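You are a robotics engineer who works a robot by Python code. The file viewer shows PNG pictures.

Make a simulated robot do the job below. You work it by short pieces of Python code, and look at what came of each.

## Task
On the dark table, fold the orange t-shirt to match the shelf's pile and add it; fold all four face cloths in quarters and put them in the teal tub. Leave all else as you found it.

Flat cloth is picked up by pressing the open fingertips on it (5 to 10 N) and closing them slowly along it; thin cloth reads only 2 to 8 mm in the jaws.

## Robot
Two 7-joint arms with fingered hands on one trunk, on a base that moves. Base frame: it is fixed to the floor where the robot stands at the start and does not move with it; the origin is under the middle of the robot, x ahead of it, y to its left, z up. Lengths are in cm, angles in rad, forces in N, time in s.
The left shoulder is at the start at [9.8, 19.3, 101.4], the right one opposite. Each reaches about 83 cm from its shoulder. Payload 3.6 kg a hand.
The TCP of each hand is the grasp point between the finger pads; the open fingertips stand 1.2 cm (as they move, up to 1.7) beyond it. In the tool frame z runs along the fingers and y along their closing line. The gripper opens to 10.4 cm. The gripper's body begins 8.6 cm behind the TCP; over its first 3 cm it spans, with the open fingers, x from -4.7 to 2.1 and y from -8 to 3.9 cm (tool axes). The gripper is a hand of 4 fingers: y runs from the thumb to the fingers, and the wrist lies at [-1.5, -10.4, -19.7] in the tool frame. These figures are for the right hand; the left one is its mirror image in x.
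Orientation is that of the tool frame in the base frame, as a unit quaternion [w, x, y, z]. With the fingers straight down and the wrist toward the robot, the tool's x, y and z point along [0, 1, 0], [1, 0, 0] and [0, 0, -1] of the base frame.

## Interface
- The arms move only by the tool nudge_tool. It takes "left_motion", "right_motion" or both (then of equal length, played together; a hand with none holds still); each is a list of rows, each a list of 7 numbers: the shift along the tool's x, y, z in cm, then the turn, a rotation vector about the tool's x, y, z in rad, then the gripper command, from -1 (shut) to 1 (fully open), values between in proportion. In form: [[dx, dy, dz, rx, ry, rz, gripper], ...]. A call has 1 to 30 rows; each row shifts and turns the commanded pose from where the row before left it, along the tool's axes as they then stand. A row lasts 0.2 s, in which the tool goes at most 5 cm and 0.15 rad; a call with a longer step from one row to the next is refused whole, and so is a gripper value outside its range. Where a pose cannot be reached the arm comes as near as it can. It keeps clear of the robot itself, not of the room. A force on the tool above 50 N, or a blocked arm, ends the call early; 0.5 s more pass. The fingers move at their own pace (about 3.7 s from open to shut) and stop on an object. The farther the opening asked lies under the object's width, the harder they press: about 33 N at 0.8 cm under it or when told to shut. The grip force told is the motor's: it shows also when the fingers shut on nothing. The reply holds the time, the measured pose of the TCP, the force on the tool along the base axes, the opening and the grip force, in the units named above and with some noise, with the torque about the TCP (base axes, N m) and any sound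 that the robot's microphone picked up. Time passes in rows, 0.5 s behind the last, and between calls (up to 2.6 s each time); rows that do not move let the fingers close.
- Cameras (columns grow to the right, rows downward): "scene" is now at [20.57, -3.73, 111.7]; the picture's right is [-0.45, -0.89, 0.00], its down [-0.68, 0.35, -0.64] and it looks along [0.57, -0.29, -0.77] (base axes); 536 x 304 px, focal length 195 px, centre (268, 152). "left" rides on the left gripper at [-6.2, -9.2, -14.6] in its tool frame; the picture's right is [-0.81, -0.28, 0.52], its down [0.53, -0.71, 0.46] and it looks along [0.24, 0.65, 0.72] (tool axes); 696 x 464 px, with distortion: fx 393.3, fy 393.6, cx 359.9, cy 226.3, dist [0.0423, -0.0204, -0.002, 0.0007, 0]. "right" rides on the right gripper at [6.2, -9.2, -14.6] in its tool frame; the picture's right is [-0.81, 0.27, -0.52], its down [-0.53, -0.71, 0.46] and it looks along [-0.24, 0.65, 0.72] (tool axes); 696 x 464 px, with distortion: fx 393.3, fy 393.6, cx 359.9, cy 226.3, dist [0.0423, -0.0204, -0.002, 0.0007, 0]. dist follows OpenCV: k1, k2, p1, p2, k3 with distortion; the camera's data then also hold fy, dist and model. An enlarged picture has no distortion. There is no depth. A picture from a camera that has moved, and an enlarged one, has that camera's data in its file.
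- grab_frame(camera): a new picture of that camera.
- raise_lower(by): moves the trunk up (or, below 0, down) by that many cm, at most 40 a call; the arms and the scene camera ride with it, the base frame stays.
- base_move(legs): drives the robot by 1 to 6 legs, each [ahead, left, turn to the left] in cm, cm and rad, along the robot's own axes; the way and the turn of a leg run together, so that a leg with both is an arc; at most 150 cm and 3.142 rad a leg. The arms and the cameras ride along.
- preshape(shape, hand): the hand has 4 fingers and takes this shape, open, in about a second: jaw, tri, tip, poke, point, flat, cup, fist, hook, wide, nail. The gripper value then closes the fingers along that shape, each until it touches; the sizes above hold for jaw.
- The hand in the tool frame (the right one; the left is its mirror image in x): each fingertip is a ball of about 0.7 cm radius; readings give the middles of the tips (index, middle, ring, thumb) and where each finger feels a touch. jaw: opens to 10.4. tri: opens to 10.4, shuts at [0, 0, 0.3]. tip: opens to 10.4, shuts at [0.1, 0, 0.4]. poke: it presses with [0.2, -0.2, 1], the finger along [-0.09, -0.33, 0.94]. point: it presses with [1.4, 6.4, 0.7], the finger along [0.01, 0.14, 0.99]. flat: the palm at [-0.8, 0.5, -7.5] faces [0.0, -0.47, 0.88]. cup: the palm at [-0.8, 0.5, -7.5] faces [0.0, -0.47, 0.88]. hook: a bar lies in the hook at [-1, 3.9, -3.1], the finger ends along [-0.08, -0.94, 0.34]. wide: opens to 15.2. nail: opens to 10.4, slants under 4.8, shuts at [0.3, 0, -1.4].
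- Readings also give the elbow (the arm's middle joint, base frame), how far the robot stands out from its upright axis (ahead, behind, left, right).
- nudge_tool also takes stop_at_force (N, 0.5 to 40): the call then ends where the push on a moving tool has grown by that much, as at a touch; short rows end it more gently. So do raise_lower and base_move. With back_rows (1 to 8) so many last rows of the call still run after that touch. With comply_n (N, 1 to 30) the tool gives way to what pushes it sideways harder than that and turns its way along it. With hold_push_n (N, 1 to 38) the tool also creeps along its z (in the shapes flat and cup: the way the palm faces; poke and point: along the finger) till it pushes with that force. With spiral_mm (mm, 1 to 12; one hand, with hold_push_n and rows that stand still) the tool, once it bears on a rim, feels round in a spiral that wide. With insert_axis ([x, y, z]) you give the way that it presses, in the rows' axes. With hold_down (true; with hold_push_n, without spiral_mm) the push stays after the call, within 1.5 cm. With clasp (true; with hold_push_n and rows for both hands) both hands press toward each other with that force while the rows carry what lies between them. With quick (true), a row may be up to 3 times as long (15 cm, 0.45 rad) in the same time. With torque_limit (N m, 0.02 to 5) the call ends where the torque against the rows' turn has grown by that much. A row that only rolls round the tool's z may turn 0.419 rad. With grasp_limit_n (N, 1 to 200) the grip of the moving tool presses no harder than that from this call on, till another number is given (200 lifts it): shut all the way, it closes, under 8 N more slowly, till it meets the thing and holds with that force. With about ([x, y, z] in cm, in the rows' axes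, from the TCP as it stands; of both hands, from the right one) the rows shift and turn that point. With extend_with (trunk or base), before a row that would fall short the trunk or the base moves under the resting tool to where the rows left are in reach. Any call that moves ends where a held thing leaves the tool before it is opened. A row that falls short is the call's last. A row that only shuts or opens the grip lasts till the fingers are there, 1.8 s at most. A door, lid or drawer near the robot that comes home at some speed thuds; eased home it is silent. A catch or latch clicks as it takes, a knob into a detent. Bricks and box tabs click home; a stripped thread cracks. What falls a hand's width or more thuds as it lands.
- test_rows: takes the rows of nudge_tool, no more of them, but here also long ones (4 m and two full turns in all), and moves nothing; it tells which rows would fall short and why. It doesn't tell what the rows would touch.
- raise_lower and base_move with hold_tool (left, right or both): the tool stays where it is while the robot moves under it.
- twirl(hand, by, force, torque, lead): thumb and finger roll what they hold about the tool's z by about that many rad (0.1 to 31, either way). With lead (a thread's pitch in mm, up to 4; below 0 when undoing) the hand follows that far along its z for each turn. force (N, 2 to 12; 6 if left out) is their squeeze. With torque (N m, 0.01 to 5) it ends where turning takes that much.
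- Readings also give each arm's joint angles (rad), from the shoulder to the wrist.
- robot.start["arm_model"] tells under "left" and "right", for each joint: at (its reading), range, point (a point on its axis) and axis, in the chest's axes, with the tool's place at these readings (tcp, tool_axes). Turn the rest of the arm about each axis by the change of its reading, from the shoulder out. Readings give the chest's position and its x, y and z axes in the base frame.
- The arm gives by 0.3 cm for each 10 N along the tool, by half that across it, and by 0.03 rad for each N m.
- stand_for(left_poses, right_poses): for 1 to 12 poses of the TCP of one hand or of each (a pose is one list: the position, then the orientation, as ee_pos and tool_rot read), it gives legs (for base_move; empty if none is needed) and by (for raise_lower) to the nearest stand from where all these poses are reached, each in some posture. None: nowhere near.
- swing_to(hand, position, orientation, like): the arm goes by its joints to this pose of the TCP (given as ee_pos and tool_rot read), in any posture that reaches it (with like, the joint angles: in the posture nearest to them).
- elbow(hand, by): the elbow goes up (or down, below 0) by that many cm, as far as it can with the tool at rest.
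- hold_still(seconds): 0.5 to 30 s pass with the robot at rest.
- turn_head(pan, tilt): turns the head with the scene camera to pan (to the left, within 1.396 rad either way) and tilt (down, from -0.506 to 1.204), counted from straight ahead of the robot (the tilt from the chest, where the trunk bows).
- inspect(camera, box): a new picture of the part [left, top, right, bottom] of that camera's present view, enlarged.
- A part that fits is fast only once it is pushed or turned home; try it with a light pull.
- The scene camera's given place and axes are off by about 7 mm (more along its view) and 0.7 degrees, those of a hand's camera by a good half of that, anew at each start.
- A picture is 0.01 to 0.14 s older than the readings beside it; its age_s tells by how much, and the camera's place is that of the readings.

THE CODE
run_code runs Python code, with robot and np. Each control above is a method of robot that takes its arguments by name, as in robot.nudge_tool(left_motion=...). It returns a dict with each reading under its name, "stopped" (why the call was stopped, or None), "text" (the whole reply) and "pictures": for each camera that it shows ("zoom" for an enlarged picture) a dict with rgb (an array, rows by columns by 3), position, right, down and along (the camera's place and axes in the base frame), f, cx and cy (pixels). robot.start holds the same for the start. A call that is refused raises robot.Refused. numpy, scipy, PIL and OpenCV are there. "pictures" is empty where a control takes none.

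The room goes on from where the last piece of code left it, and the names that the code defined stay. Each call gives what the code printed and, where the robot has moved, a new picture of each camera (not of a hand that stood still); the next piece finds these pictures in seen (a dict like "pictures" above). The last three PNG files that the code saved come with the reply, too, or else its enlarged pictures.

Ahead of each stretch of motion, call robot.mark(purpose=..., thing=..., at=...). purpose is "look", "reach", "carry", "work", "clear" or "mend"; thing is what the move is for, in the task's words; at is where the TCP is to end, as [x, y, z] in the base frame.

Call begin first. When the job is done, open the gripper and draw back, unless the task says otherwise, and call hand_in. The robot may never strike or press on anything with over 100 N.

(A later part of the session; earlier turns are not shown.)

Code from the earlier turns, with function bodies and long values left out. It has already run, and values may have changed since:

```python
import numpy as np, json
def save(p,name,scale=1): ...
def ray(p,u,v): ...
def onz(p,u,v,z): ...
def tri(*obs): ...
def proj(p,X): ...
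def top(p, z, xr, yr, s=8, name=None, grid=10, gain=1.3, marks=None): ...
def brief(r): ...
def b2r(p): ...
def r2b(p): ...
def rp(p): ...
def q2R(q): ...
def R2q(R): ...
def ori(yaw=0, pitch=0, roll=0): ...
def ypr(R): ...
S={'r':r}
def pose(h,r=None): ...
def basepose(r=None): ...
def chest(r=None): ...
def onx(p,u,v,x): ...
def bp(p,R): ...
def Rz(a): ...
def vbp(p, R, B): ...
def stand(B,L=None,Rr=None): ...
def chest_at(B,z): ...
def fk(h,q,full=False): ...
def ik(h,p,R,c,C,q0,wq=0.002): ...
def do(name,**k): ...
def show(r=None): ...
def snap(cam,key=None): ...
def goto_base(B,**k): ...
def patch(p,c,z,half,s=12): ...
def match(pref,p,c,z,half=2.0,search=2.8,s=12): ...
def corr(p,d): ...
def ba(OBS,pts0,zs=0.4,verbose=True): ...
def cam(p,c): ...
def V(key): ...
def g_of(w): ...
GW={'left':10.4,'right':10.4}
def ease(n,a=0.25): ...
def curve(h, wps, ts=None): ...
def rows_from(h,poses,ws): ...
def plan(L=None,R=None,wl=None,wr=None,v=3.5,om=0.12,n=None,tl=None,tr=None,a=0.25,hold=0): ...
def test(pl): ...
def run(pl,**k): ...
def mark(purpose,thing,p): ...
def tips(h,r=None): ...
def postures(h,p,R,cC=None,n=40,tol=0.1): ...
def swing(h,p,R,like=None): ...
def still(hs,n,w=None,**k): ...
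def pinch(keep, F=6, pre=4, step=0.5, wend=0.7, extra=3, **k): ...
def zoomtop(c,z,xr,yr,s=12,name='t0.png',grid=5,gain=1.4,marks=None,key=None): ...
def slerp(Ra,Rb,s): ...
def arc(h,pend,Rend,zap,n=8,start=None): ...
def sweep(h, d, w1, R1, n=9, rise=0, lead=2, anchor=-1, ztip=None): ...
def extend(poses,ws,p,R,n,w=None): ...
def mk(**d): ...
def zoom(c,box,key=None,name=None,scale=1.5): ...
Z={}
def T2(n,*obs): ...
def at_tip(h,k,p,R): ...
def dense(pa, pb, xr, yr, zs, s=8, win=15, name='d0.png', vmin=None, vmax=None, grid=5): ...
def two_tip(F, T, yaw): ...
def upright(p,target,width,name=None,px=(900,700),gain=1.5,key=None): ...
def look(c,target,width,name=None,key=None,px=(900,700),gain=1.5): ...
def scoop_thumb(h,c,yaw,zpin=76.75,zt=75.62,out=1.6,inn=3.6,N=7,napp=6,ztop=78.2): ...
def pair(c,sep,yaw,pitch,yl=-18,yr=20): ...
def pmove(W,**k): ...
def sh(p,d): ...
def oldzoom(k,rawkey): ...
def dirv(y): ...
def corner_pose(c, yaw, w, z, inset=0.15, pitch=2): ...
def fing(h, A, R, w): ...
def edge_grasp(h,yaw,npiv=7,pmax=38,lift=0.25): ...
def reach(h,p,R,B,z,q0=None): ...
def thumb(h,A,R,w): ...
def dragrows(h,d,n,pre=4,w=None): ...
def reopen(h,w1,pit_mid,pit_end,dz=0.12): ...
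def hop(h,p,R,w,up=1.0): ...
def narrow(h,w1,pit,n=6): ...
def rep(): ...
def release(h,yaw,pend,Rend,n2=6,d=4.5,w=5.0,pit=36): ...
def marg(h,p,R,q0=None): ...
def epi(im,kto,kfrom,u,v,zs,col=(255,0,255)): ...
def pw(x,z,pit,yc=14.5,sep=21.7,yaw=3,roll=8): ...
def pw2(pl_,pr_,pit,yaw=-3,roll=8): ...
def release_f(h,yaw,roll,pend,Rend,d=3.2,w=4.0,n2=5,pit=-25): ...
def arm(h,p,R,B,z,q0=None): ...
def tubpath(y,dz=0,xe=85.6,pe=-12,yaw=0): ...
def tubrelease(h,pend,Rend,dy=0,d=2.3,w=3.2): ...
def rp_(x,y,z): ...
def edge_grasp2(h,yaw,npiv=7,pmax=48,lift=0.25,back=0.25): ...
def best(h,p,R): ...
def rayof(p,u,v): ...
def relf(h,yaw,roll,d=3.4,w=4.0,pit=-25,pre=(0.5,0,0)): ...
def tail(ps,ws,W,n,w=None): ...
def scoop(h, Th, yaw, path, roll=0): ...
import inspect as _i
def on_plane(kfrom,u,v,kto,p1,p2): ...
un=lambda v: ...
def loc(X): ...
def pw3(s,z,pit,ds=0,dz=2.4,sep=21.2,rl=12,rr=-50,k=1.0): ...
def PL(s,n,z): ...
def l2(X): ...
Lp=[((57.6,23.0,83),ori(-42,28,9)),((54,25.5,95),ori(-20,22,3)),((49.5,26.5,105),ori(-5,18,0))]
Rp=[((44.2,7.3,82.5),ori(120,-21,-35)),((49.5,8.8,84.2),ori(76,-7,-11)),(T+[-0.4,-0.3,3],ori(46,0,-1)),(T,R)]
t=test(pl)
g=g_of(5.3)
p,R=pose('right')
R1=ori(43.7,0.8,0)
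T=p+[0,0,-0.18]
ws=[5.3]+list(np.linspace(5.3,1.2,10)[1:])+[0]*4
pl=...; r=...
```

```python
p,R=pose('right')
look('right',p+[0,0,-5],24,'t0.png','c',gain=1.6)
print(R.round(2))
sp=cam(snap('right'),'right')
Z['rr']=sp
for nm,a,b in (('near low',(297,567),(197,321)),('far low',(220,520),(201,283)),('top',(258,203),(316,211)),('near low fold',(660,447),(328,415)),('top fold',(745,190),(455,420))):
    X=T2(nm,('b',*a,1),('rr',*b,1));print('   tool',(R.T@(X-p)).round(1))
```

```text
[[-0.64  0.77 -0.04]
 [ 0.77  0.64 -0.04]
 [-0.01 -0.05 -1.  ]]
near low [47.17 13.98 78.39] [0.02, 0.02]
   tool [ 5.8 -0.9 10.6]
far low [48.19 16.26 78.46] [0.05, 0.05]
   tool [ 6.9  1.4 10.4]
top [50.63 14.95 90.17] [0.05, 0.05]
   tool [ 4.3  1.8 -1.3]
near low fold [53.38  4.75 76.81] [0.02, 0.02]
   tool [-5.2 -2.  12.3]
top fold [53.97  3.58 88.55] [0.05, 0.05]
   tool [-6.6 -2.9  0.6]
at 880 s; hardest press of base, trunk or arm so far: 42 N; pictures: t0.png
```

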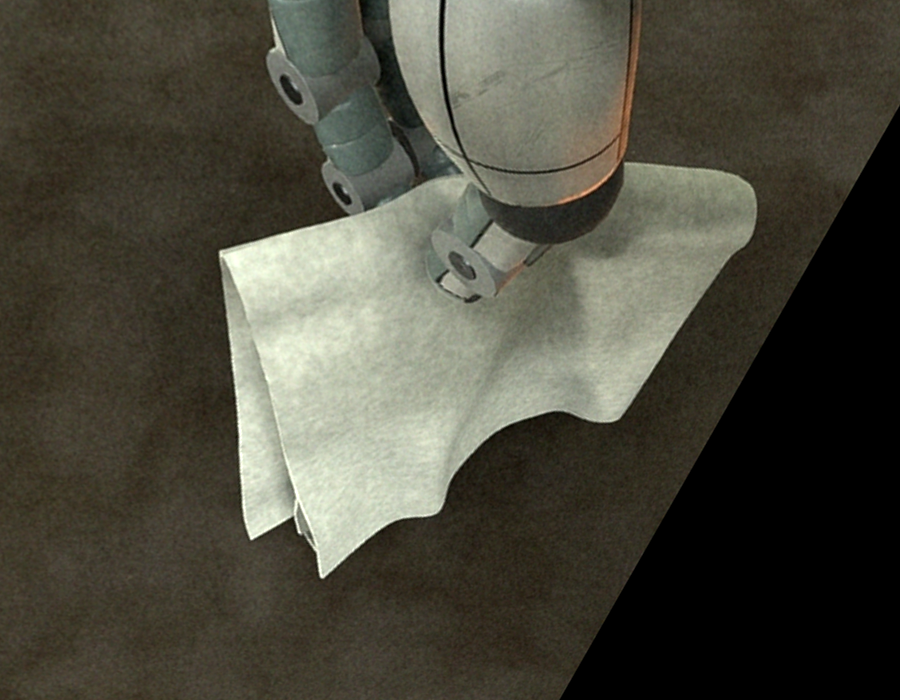

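```python
mark('carry','grey face cloth',(47.8,-3.4,105.8))
pl=plan(R=[((50.5,5.5,96),ori(26,-2,-4)),((47.8,-3.4,105.8),ori(10,0,-8))],L=[((45,25,107.5),ori(-5,18,0))],wr=0,wl=3.0,v=3.2)
t=test(pl)
if 'short' not in t:
    r=run(pl);show()
    if not r['stopped'] and r['right_width']>0.3:
        mark('carry','grey face cloth',(68.8,-100.3,105.8))
        r=do('base_move',legs=[[11.5,-84.2,0],[9.6,-12.6,0]]);show()
        zoomtop('scene',93.5,(64,96),(-124,-86),s=22,name='t0.png',grid=5,gain=1.4)
        zoomtop('right',93.5,(64,96),(-124,-86),s=22,name='t1.png',grid=5,gain=1.6)
        look('right',pose('right')[0]+[0,0,-5],24,'t2.png','c',gain=1.6)
```

```text
test(9 rows): left hand would fall short: row 7, 8 (row 7: joint 4 at its end (1 is at the shoulder); short by 0.9 cm and 0.0 rad; the last pose is in reach with the trunk moved by 5.0 cm; with extend_with the robot looks for a place from which the rows are in reach)
left fingertips at the last pose, as now bent (base frame): [[52.8, 4.6, 107.8], [53.6, 6.2, 107.8], [54.3, 7.6, 108.2], [49.2, 7.1, 106.5]]
right fingertips at the last pose, as now bent (base frame): [[44.4, -20.9, 105.2], [43.9, -22.6, 105.6], [43.1, -24.1, 106.1], [42.8, -21.0, 105.6]]
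at 880 s; hardest press of base, trunk or arm so far: 42 N; pictures: scene
```

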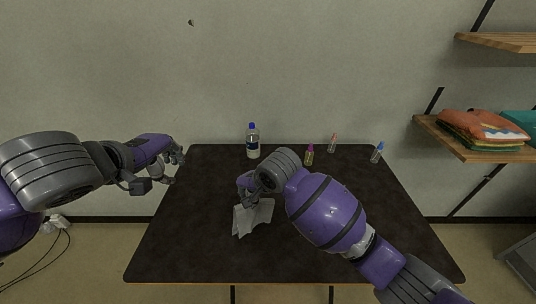

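```python
pl=plan(R=[((50.5,5.5,96),ori(26,-2,-4)),((47.8,-3.4,105.8),ori(10,0,-8))],L=[((49.5,27.5,107.5),ori(-5,18,0))],wr=0,wl=3.0,v=3.2)
t=test(pl)
if 'short' not in t:
    mark('carry','grey face cloth',(47.8,-3.4,105.8))
    r=run(pl);show()
    if not r['stopped'] and r['right_width']>0.3:
        mark('carry','grey face cloth',(68.8,-100.3,105.8))
        r=do('base_move',legs=[[11.5,-84.2,0],[9.6,-12.6,0]]);show()
        zoomtop('scene',93.5,(64,96),(-124,-86),s=22,name='t0.png',grid=5,gain=1.4)
        zoomtop('right',93.5,(64,96),(-124,-86),s=22,name='t1.png',grid=5,gain=1.6)
        look('right',pose('right')[0]+[0,0,-5],24,'t2.png','c',gain=1.6)
```

```text
test(9 rows): every row is in reach
left fingertips at the last pose, as now bent (base frame): [[57.9, 5.3, 107.8], [58.7, 6.8, 107.8], [59.4, 8.2, 108.2], [54.4, 7.8, 106.5]]
right fingertips at the last pose, as now bent (base frame): [[44.4, -20.9, 105.2], [43.9, -22.6, 105.6], [43.1, -24.1, 106.1], [42.8, -21.0, 105.6]]
L [ 49.53  27.5  107.46] ypr [-5.  17.8 -0.1] F [ 1.3 -0.5 -0.4] w 2.99 g 0.0 q [ 1.01  1.15 -0.57  2.38  0.66 -1.3   0.92]
R [ 47.93  -3.42 105.7 ] ypr [10.3 -0.2 -7.7] F [-0.1  0.4 -0.5] w 0.65 g 14.2 q [ 1.25  0.46 -0.75  2.21  0.55 -2.01  0.76]
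t 882.6 base [1.504 5.782 0.002] chest [  4.9   5.4 124.8] out [53.0, 26.0, 54.0, 39.0]
  >> left joints allow a turn about the tool's z of: [4.014, -1.745]
  >> right joints allow a turn about the tool's z of: [1.92, -3.84]
  >> hardest press of base, trunk or arm so far: 42 N
  >> stops so far: 1
L [ 70.76 -70.11 107.47] ypr [-5.6 17.7  0.1] F [ 1.3 -0.8 -0.3] w 2.99 g 0.0 q [ 1.01  1.15 -0.57  2.38  0.66 -1.3   0.92]
R [  68.85 -101.04  105.65] ypr [ 9.7 -0.2 -7.6] F [-0.3 -0.1 -0.4] w 0.65 g 13.9 q [ 1.25  0.46 -0.74  2.21  0.55 -2.01  0.76]
t 891.9 base [ 22.619 -91.863  -0.006] chest [ 25.9 -91.8 124.8] out [53.0, 26.0, 54.0, 39.0]
  >> hardest press of base, trunk or arm so far: 42 N
  >> stops so far: 1
at 894 s; hardest press of base, trunk or arm so far: 42 N; pictures: scene, right, left, t0.png, t1.png, t2.png
```

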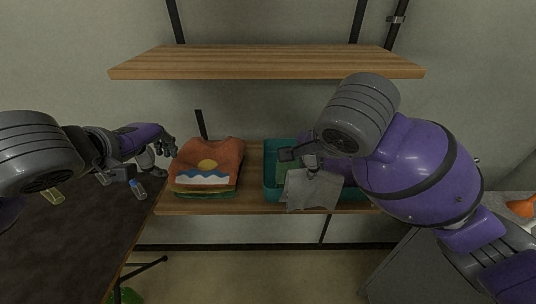

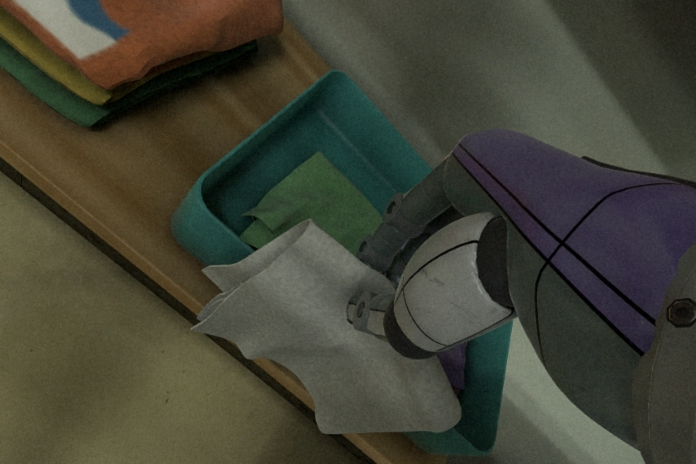

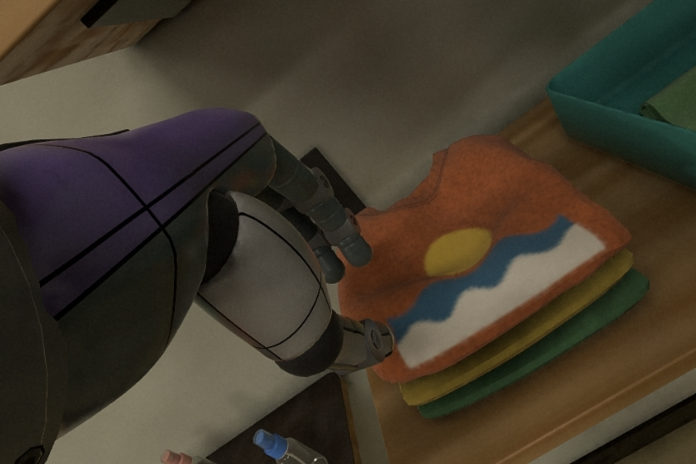

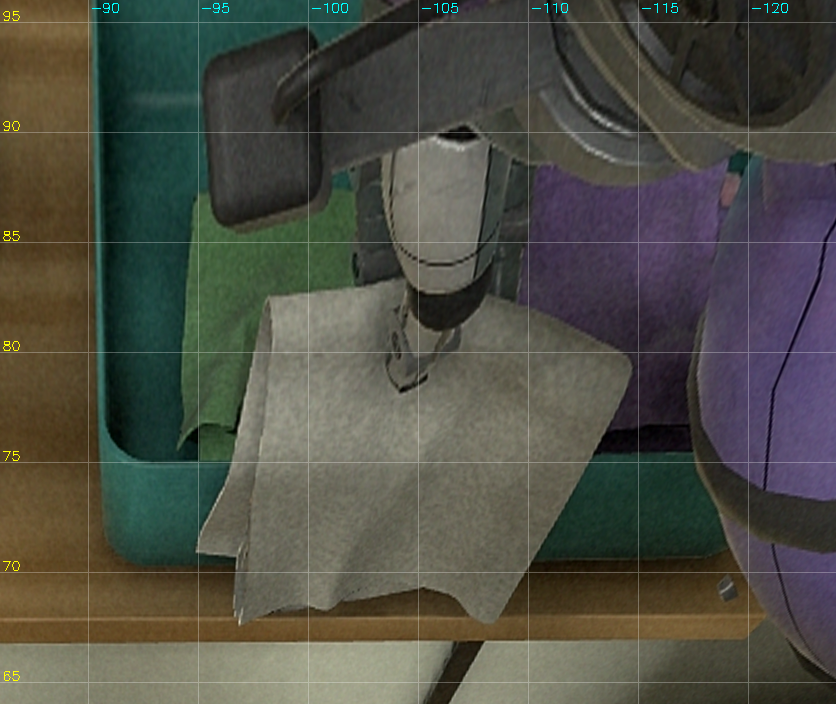

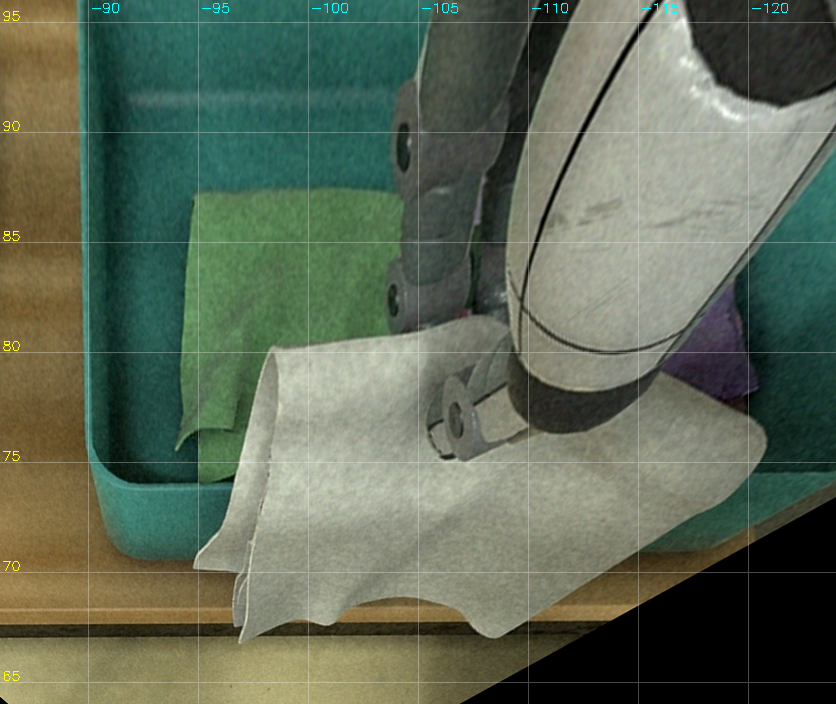

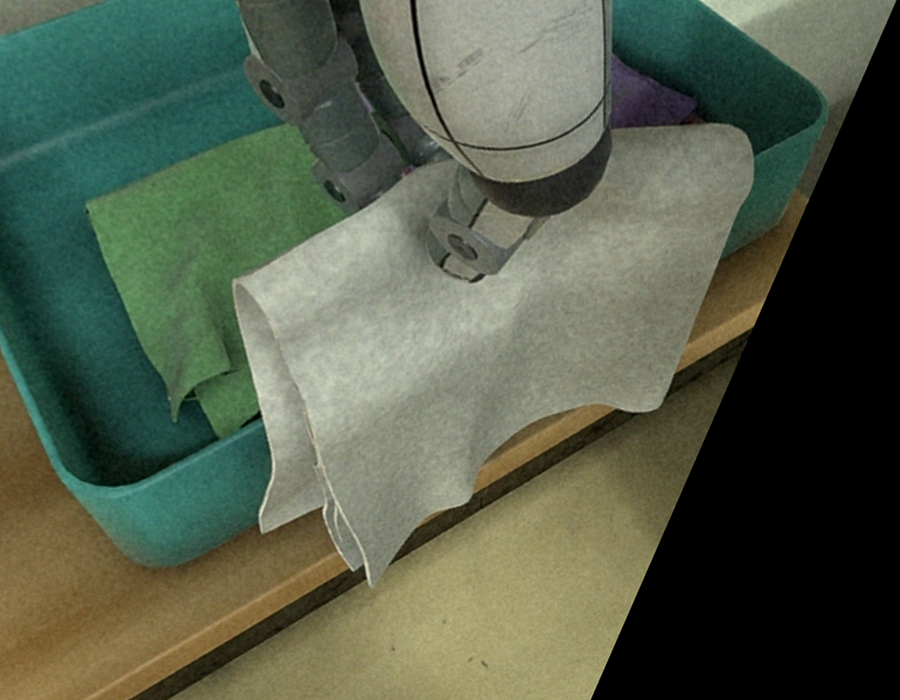

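```python
p,R=pose('right')
look('scene',p+[0,0,-5],24,'t1.png','b',gain=1.4)
y=-99.5
W=[((74,y-0.5,102.8),ori(10,0,-8)),((79,y,99.7),ori(10,-2,-7)),((83,y,97.4),ori(10,-4,-5)),((85.4,y,96.05),ori(10,-9,-4))]
f=curve('right',W);Wr=np.array([f(s)[0]+f(s)[1]@[-1.5,-10.4,-19.7] for s in np.linspace(0,1,12)]);print(np.round(np.hypot(np.maximum(77-Wr[:,0],0),123.1-Wr[:,2]),1));print(Wr.round(1))
pl=plan(R=W,wr=0,n=14);t=test(pl)
```

```text
[18.7 17.1 15.6 14.1 12.5 10.9  9.5  8.1  6.9  6.2  5.7  5.9]
[[  58.5 -101.7  125.4]
 [  60.  -101.3  124.6]
 [  61.5 -100.9  123.8]
 [  62.9 -100.7  122.9]
 [  64.5 -100.5  122.1]
 [  66.2 -100.4  121.2]
 [  67.9 -100.3  120.4]
 [  69.7 -100.3  119.6]
 [  71.5 -100.5  118.9]
 [  73.3 -100.8  118.1]
 [  75.6 -100.9  117.6]
 [  78.3 -100.9  117.2]]
test(14 rows): every row is in reach
right fingertips at the last pose, as now bent (base frame): [[42.8, -123.7, 95.5], [42.3, -125.4, 95.7], [41.6, -127.0, 96.2], [41.3, -124.0, 96.0]]
at 894 s; hardest press of base, trunk or arm so far: 42 N; pictures: scene, t1.png
```

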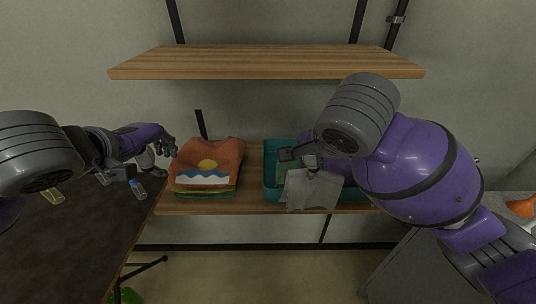

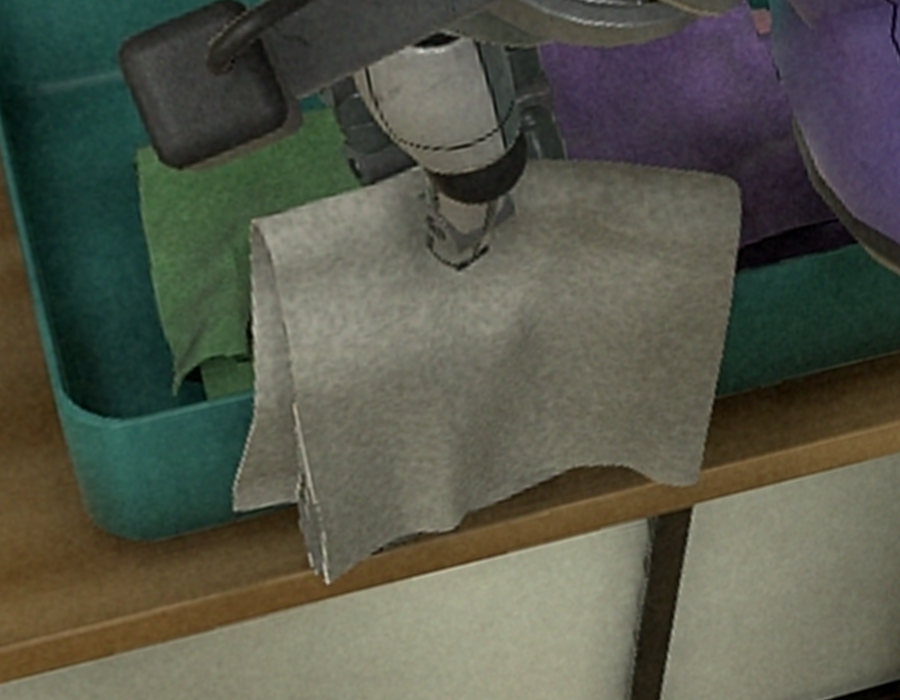

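```python
for nm,a,b in (('near low',(329,582),(372,586)),('far low',(234,511),(260,531)),('top',(253,219),(235,280)),('near low fold',(695,485),(660,408)),('top fold',(738,190),(750,150))):
    X=T2(nm,('b',*a,1),('c',*b,1));print('   rel',(X-p).round(1))
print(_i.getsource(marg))
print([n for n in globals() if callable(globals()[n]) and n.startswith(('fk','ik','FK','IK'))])
```

```text
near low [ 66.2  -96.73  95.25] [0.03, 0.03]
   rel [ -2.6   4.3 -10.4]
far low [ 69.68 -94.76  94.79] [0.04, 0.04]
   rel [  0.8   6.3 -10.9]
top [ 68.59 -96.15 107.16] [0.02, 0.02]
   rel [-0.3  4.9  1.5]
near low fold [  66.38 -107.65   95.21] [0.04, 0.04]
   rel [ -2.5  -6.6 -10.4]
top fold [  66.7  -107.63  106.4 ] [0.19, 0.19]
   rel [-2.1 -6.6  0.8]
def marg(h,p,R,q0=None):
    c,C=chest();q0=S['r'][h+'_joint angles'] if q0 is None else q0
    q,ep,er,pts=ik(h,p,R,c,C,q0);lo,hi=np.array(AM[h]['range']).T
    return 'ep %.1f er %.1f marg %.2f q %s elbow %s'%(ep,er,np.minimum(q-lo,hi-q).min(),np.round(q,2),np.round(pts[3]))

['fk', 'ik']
at 894 s; hardest press of base, trunk or arm so far: 42 N; pictures: none, as the robot has not moved
```

```python
def wclear(W,q0,c,C,h='right',rad=4.5,hl=4.0):
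    out=[];q=q0
    for p_,R_ in W:
        q,ep,er,pts=ik(h,np.asarray(p_,float),R_,c,C,q)
        w=np.asarray(p_)+R_@[-1.5,-10.4,-19.7];fa=un(w-pts[3]);hd=un(R_@[1.5,10.4,19.7])
        ax=un(np.cross(fa,hd))
        e1=un(np.cross(ax,[0,0,1]));e2=np.cross(ax,e1)
        P_=np.array([w+s*hl*ax+rad*(np.cos(a)*e1+np.sin(a)*e2) for s in(-1,1) for a in np.linspace(0,6.28,40)])
        d=np.where((P_[:,0]>77)&(P_[:,2]>123.1),-1,np.hypot(np.maximum(77-P_[:,0],0),np.maximum(123.1-P_[:,2],0)))
        out.append((round(d.min(),1),round(np.degrees(np.arcsin(ax[2])))))
    return out
c,C=chest();q0=S['r']['right_joint angles']
Wp=[((79,-112.1,99.7),ori(0,-2)),((83,-112.1,97.4),ori(0,-4)),((84.3,-112.1,96.7),ori(0,-6.5)),((85.4,-112.1,96.05),ori(0,-9))]
print('purple',wclear(Wp,q0,c,C))
for rl in (-6,-3,0):
    Wg=[((79,y,99.7),ori(8,-1,rl-2)),((83,y,97.4),ori(8,-2,rl)),((84.3,y,96.7),ori(8,-4,rl)),((85.4,y,96.05),ori(8,-7,rl))]
    print(rl,wclear(Wg,q0,c,C))
```

```text
purple [(np.float64(2.6), -9), (np.float64(0.8), -6), (np.float64(0.9), -4), (np.float64(1.3), -2)]
-6 [(np.float64(2.9), -19), (np.float64(0.8), -15), (np.float64(0.7), -13), (np.float64(1.0), -11)]
-3 [(np.float64(2.7), -16), (np.float64(0.8), -12), (np.float64(0.8), -10), (np.float64(1.2), -8)]
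0 [(np.float64(2.6), -14), (np.float64(0.9), -9), (np.float64(1.1), -7), (np.float64(1.4), -5)]
at 894 s; hardest press of base, trunk or arm so far: 42 N; pictures: none, as the robot has not moved
```

```python
y=-99.4
W=[((74,y-0.5,102.8),ori(10,1,-7)),((79,y,99.6),ori(11,1,-6)),((83,y,97.2),ori(11,0,-4)),((85.5,y,96.1),ori(11,-6,-3))]
f=curve('right',W);print(wclear([f(s) for s in np.linspace(0.6,1,9)],q0,c,C))
pl=plan(R=W,wr=0,n=14);t=test(pl)
if 'short' not in t:
    mark('carry','grey face cloth',W[-1][0])
    r=run(pl);show();rep()
    zoomtop('scene',94.5,(66,96),(-124,-88),s=22,name='t0.png',grid=5,gain=1.4)
    look('right',(81,-100,95),24,'t1.png','c',gain=1.6)
    zoomtop('right',94.5,(66,96),(-124,-88),s=22,name='t2.png',grid=5,gain=1.6)
```

```text
[(np.float64(3.7), -18), (np.float64(3.1), -17), (np.float64(2.6), -16), (np.float64(2.1), -15), (np.float64(1.8), -14), (np.float64(1.6), -13), (np.float64(1.2), -11), (np.float64(1.1), -9), (np.float64(1.3), -7)]
test(14 rows): every row is in reach
right fingertips at the last pose, as now bent (base frame): [[42.9, -123.6, 95.6], [42.5, -125.3, 95.8], [41.7, -126.9, 96.2], [41.5, -123.9, 96.1]]
L [ 70.67 -69.93 107.48] ypr [-5.6 17.8 -0.1] F [ 0.9 -0.4 -0.3] w 2.99 g 0.0 q [ 1.01  1.15 -0.57  2.39  0.67 -1.3   0.92]
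R [ 85.39 -99.2   96.14] ypr [11.3 -6.1 -2.9] F [-0.5  0.2 -0.2] w 0.55 g 14.3 q [ 1.4   0.3  -0.87  1.31  0.61 -1.42  0.48]
t 897.3 base [ 22.619 -91.863  -0.006] chest [ 25.8 -91.6 124.8] out [68.0, 26.0, 54.0, 34.0]
  >> right joints allow a turn about the tool's z of: [1.396, -1.222]
  >> hardest press of base, trunk or arm so far: 42 N
  >> stops so far: 1
['left_ft_torque: [0.07, 0.03, 0.01]', 'right_ft_torque: [-0.02, -0.03, -0.03]']
[[72.84, -70.82, 107.75], [73.01, -69.07, 107.76], [68.59, -69.73, 106.52]] [[86.27, -98.38, 95.59], [86.59, -100.11, 95.84], [84.98, -99.22, 96.08]]
at 897 s; hardest press of base, trunk or arm so far: 42 N; pictures: scene, right, t0.png, t1.png, t2.png
```

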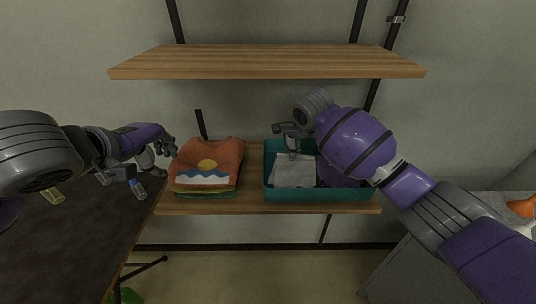

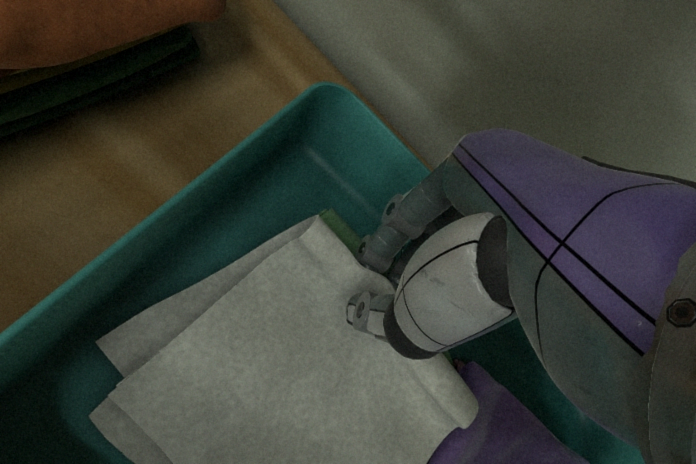

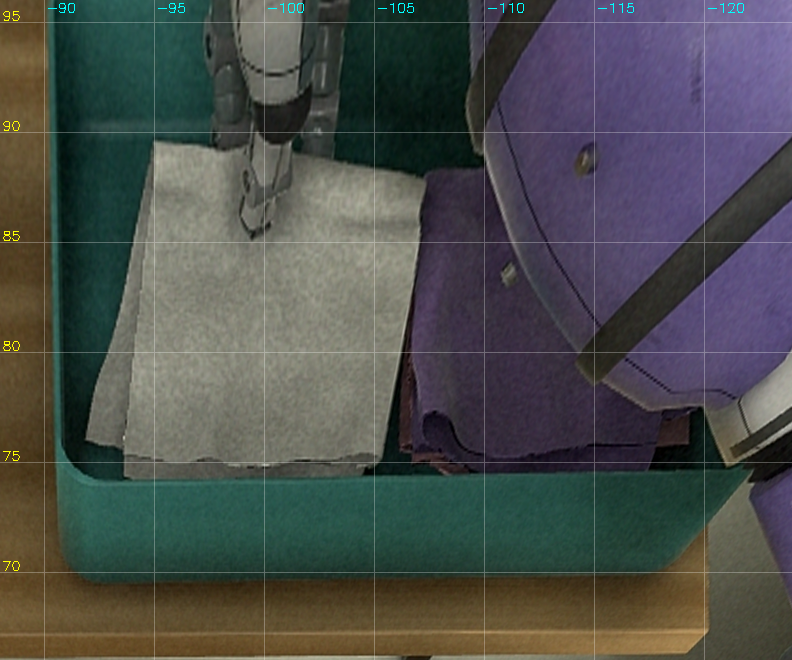

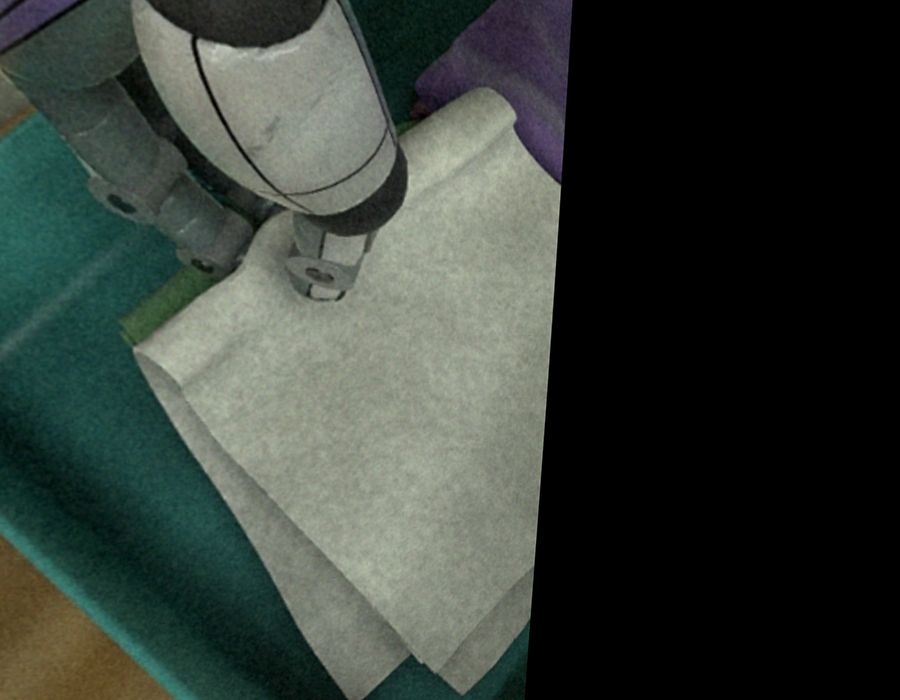

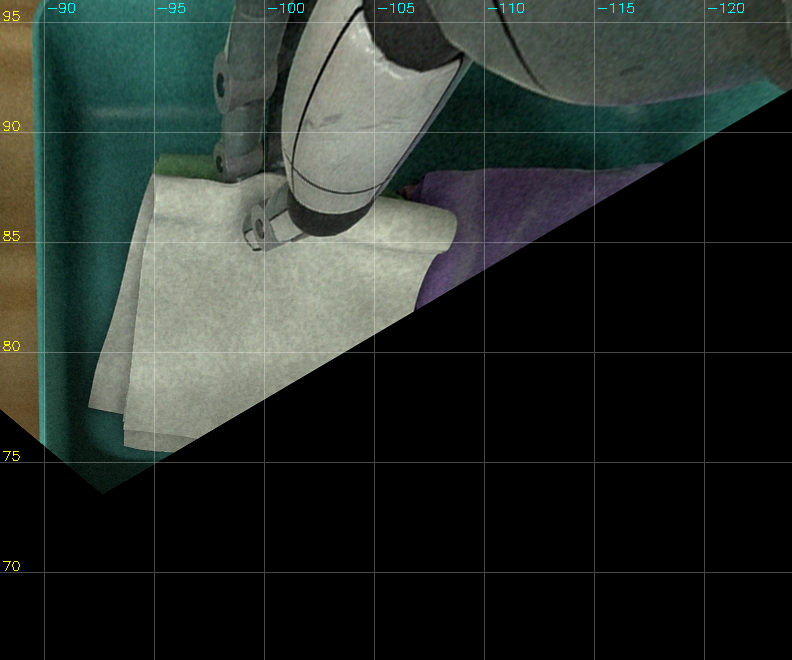

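```python
ps,ws=sweep('right',np.array([3.2,0.3,0.05]),3.2,ori(9,-6,-2),n=9,lead=3,anchor=1)
A=ps[-1][0]+ps[-1][1]@[0,2.3,0.3]
for pit,dz in ((-2,0.7),(3,1.6),(7,2.5)):
    R=ori(8,pit,-1);ps.append((A+[0.1,0,dz]-R@[0,2.3,0.3],R));ws.append(3.2)
c,C=chest();q0=S['r']['right_joint angles']
cl=wclear(ps,q0,c,C);print(cl,A)
pl=mk(right=(ps,ws));t=test(pl)
if 'short' not in t and min(x[0] for x in cl)>0.7:
    mark('clear','grey face cloth',ps[-1][0])
    r=run(pl);show();rep()
    zoomtop('scene',94.5,(66,96),(-124,-88),s=22,name='t0.png',grid=5,gain=1.4)
    look('right',(84,-100,95),22,'t1.png','c',gain=1.6)
```

```text
[(np.float64(1.2), -8), (np.float64(1.2), -8), (np.float64(1.1), -8), (np.float64(1.1), -8), (np.float64(1.1), -8), (np.float64(1.1), -7), (np.float64(1.1), -7), (np.float64(1.1), -7), (np.float64(1.1), -7), (np.float64(1.1), -9), (np.float64(1.2), -12), (np.float64(1.2), -15)] [ 89.513 -98.731  95.789]
test(12 rows): every row is in reach
right fingertips at the last pose, as now bent (base frame): [[44.9, -124.3, 98.0], [44.3, -126.0, 98.2], [43.4, -127.5, 98.4], [43.2, -124.5, 98.2]]
L [ 70.67 -69.93 107.48] ypr [-5.6 17.8 -0.1] F [ 1.  -0.3 -0.2] w 2.99 g 0.1 q [ 1.01  1.15 -0.57  2.39  0.67 -1.3   0.92]
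R [ 87.3  -99.05  98.36] ypr [ 8.   7.  -1.3] F [-0.1 -0.   0.2] w 3.15 g 0.1 q [ 1.33  0.35 -0.85  1.46  0.45 -1.29  0.61]
t 900.2 base [ 22.619 -91.863  -0.006] chest [ 25.8 -91.6 124.8] out [70.0, 26.0, 54.0, 36.0]
  >> right joints allow a turn about the tool's z of: [1.571, -1.396]
  >> hardest press of base, trunk or arm so far: 42 N
  >> stops so far: 1
['left_ft_torque: [0.07, 0.05, 0.0]', 'right_ft_torque: [0.02, 0.02, 0.0]']
[[72.84, -70.82, 107.75], [73.01, -69.07, 107.76], [68.59, -69.73, 106.52]] [[89.47, -98.07, 98.23], [89.76, -99.82, 98.3], [84.94, -99.36, 97.77]]
at 900 s; hardest press of base, trunk or arm so far: 42 N; pictures: scene, right, t0.png, t1.png
```

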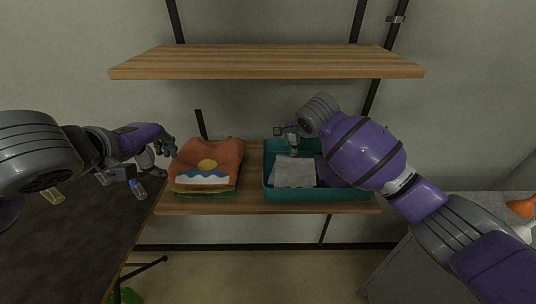

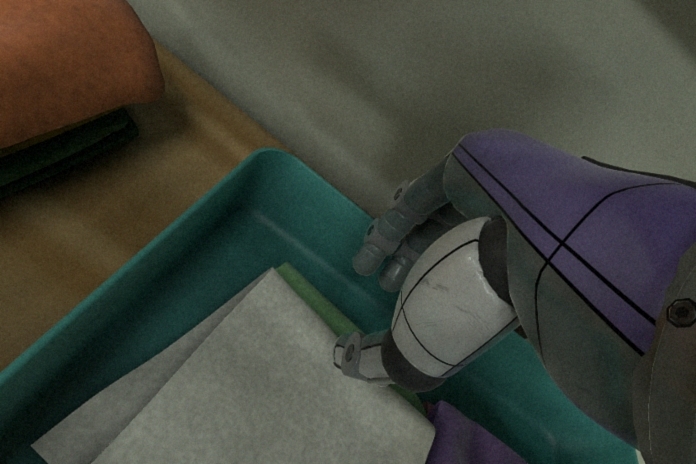

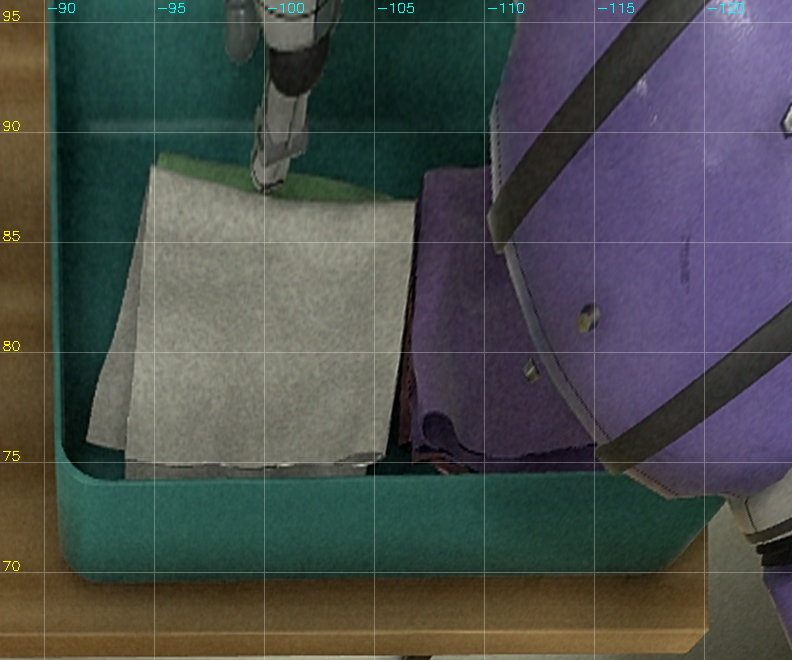

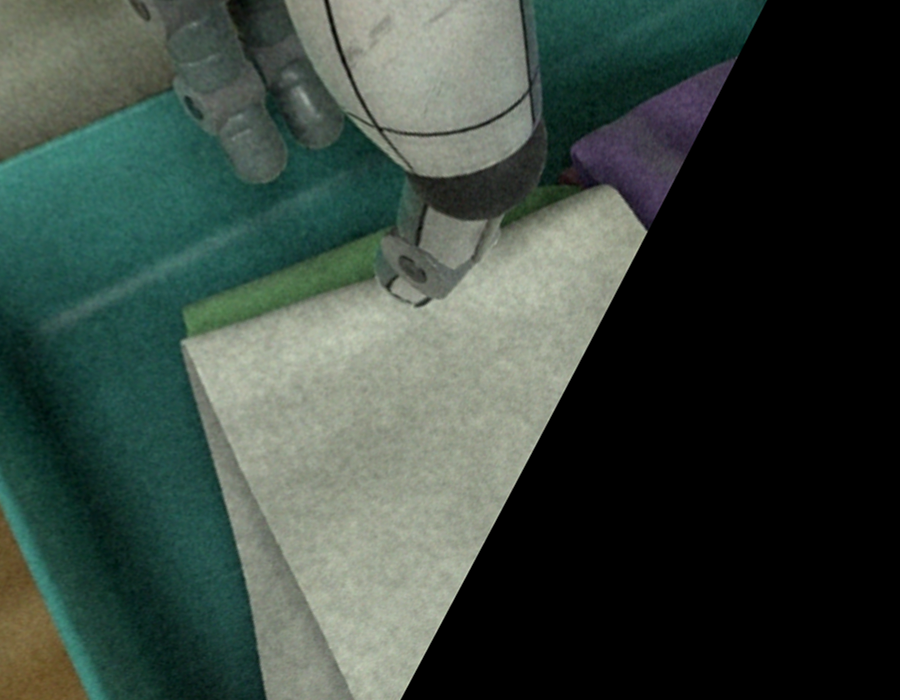

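```python
Rp=[((84,-99.8,100.6),ori(6,12)),((77,-104,103.6),ori(4,17)),((69.5,-113,107),ori(5,18))]
f=curve('right',Rp);cl=wclear([f(s) for s in np.linspace(0,1,12)],S['r']['right_joint angles'],c,C);print(cl)
pl=plan(R=Rp,wr=lambda s:3.2+max(0,s-0.35)*6,v=2.8)
t=test(pl)
if 'short' not in t and min(x[0] for x in cl)>0.7:
    mark('clear','teal tub',Rp[-1][0])
    r=run(pl);show();rep()
    zoomtop('scene',94.3,(66,96),(-124,-88),s=24,name='t0.png',grid=5,gain=1.4)
    look('right',(81,-105,94),36,'t1.png','c',gain=1.7)
    look('scene',(82,-76,98),36,'t2.png','b',gain=1.4)
```

```text
[(np.float64(1.1), -15), (np.float64(1.6), -18), (np.float64(3.1), -21), (np.float64(4.9), -23), (np.float64(6.8), -25), (np.float64(8.8), -27), (np.float64(10.5), -28), (np.float64(12.0), -28), (np.float64(13.4), -28), (np.float64(14.8), -28), (np.float64(16.1), -28), (np.float64(17.3), -28)]
test(12 rows): every row is in reach
right fingertips at the last pose, as now bent (base frame): [[24.2, -130.9, 107.3], [23.7, -132.6, 107.3], [23.2, -134.2, 107.7], [19.7, -130.2, 105.9]]
L [ 70.67 -69.93 107.48] ypr [-5.6 17.8 -0.1] F [ 1.  -0.6 -0.2] w 2.99 g 0.0 q [ 1.01  1.15 -0.57  2.38  0.66 -1.3   0.92]
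R [  69.45 -112.89  106.89] ypr [ 4.8 17.8 -0. ] F [-0.1 -0.8  0.6] w 7.05 g 0.2 q [ 0.92  1.08 -0.49  2.42  0.62 -1.37  0.9 ]
t 903.0 base [ 22.619 -91.863  -0.006] chest [ 25.8 -91.6 124.9] out [53.0, 26.0, 54.0, 54.0]
  >> right joints allow a turn about the tool's z of: [0.698, -4.014]
  >> hardest press of base, trunk or arm so far: 42 N
  >> stops so far: 1
['left_ft_torque: [0.09, 0.03, 0.03]', 'right_ft_torque: [0.11, 0.05, 0.08]']
[[72.84, -70.82, 107.75], [73.01, -69.07, 107.76], [68.59, -69.73, 106.52]] [[73.47, -111.87, 107.84], [73.68, -113.66, 107.85], [65.41, -113.17, 105.35]]
at 903 s; hardest press of base, trunk or arm so far: 42 N; pictures: scene, right, t0.png, t1.png, t2.png
```

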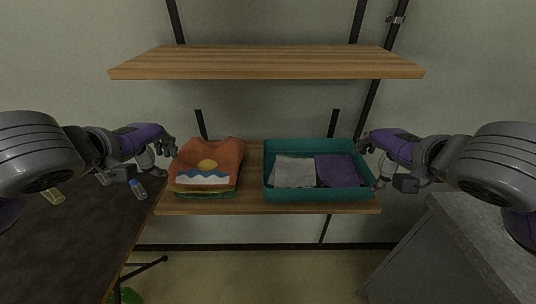

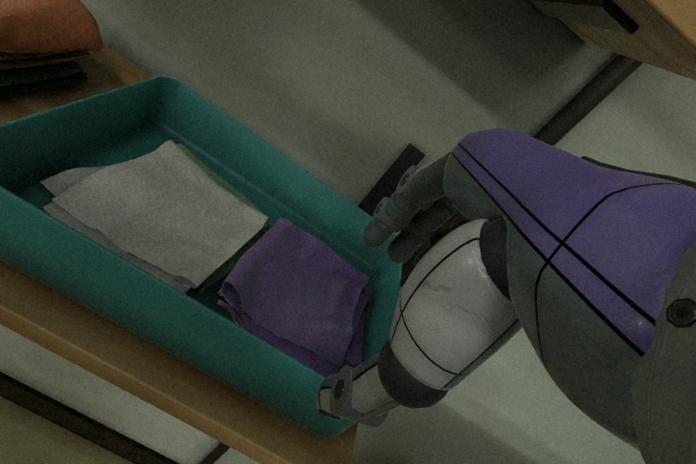

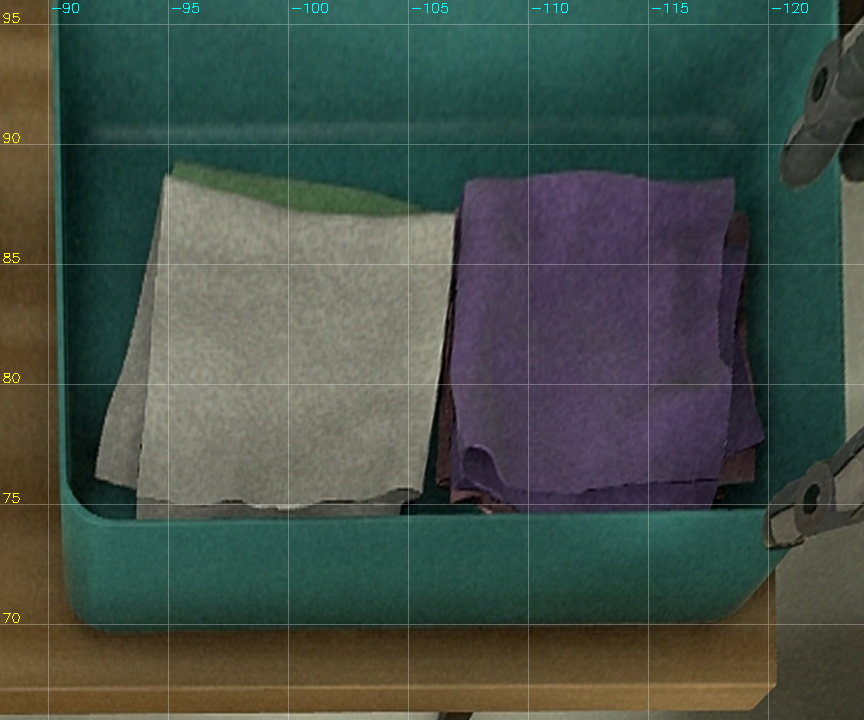

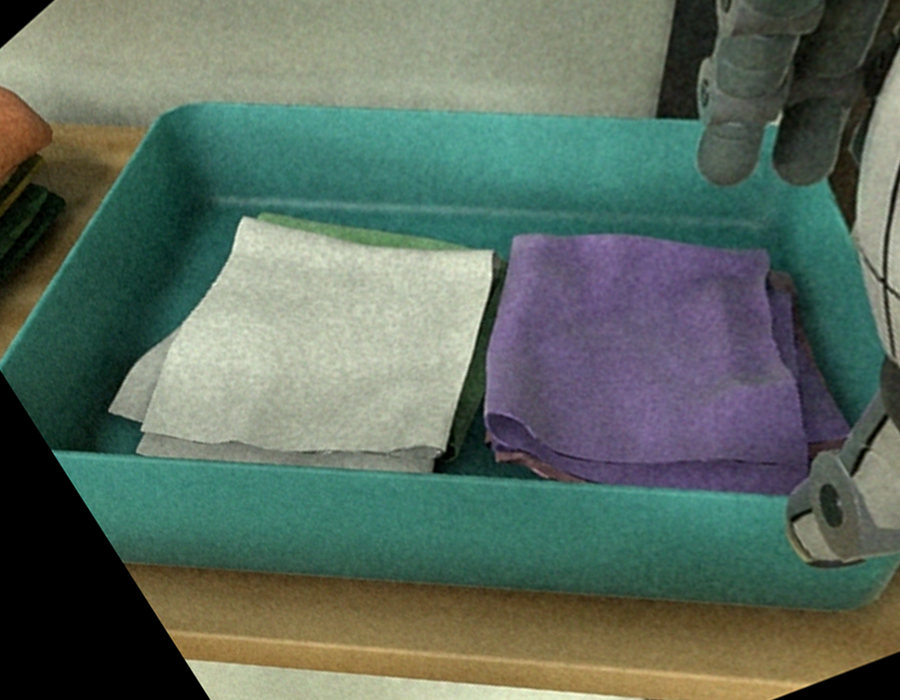

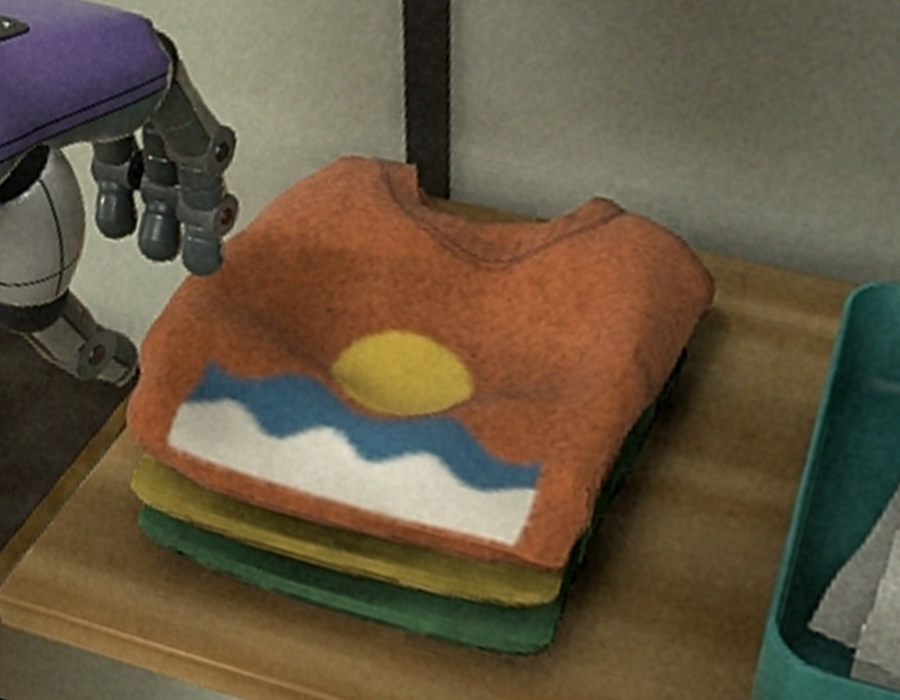

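```python
mark('clear','shelf',(59.5,-100.4,107))
r=do('nudge_tool',left_motion=[[0,0,-0.5,0,0,0,g_of(7)]]);GW['left']=7
r=do('base_move',legs=[[-10,12.5,0]]);show()
look('scene',(82,-92,96),62,'t0.png','b',gain=1.4)
look('scene',(75,-15,78),90,'t1.png','a',gain=1.4)
```

```text
L [ 60.67 -57.33 107.95] ypr [-5.6 17.8 -0.1] F [ 0.9 -0.5 -0.3] w 7.02 g 0.0 q [ 1.02  1.15 -0.56  2.39  0.68 -1.31  0.92]
R [  59.61 -100.38  106.95] ypr [ 4.8 18.3 -0. ] F [-0.4 -0.7  0.7] w 7.07 g 0.1 q [ 0.91  1.08 -0.48  2.43  0.61 -1.36  0.9 ]
t 905.8 base [ 12.661 -79.071  -0.007] chest [ 15.9 -79.  124.9] out [54.0, 26.0, 55.0, 54.0]
  >> hardest press of base, trunk or arm so far: 42 N
  >> stops so far: 1
at 906 s; hardest press of base, trunk or arm so far: 42 N; pictures: scene, right, left, t0.png, t1.png
```

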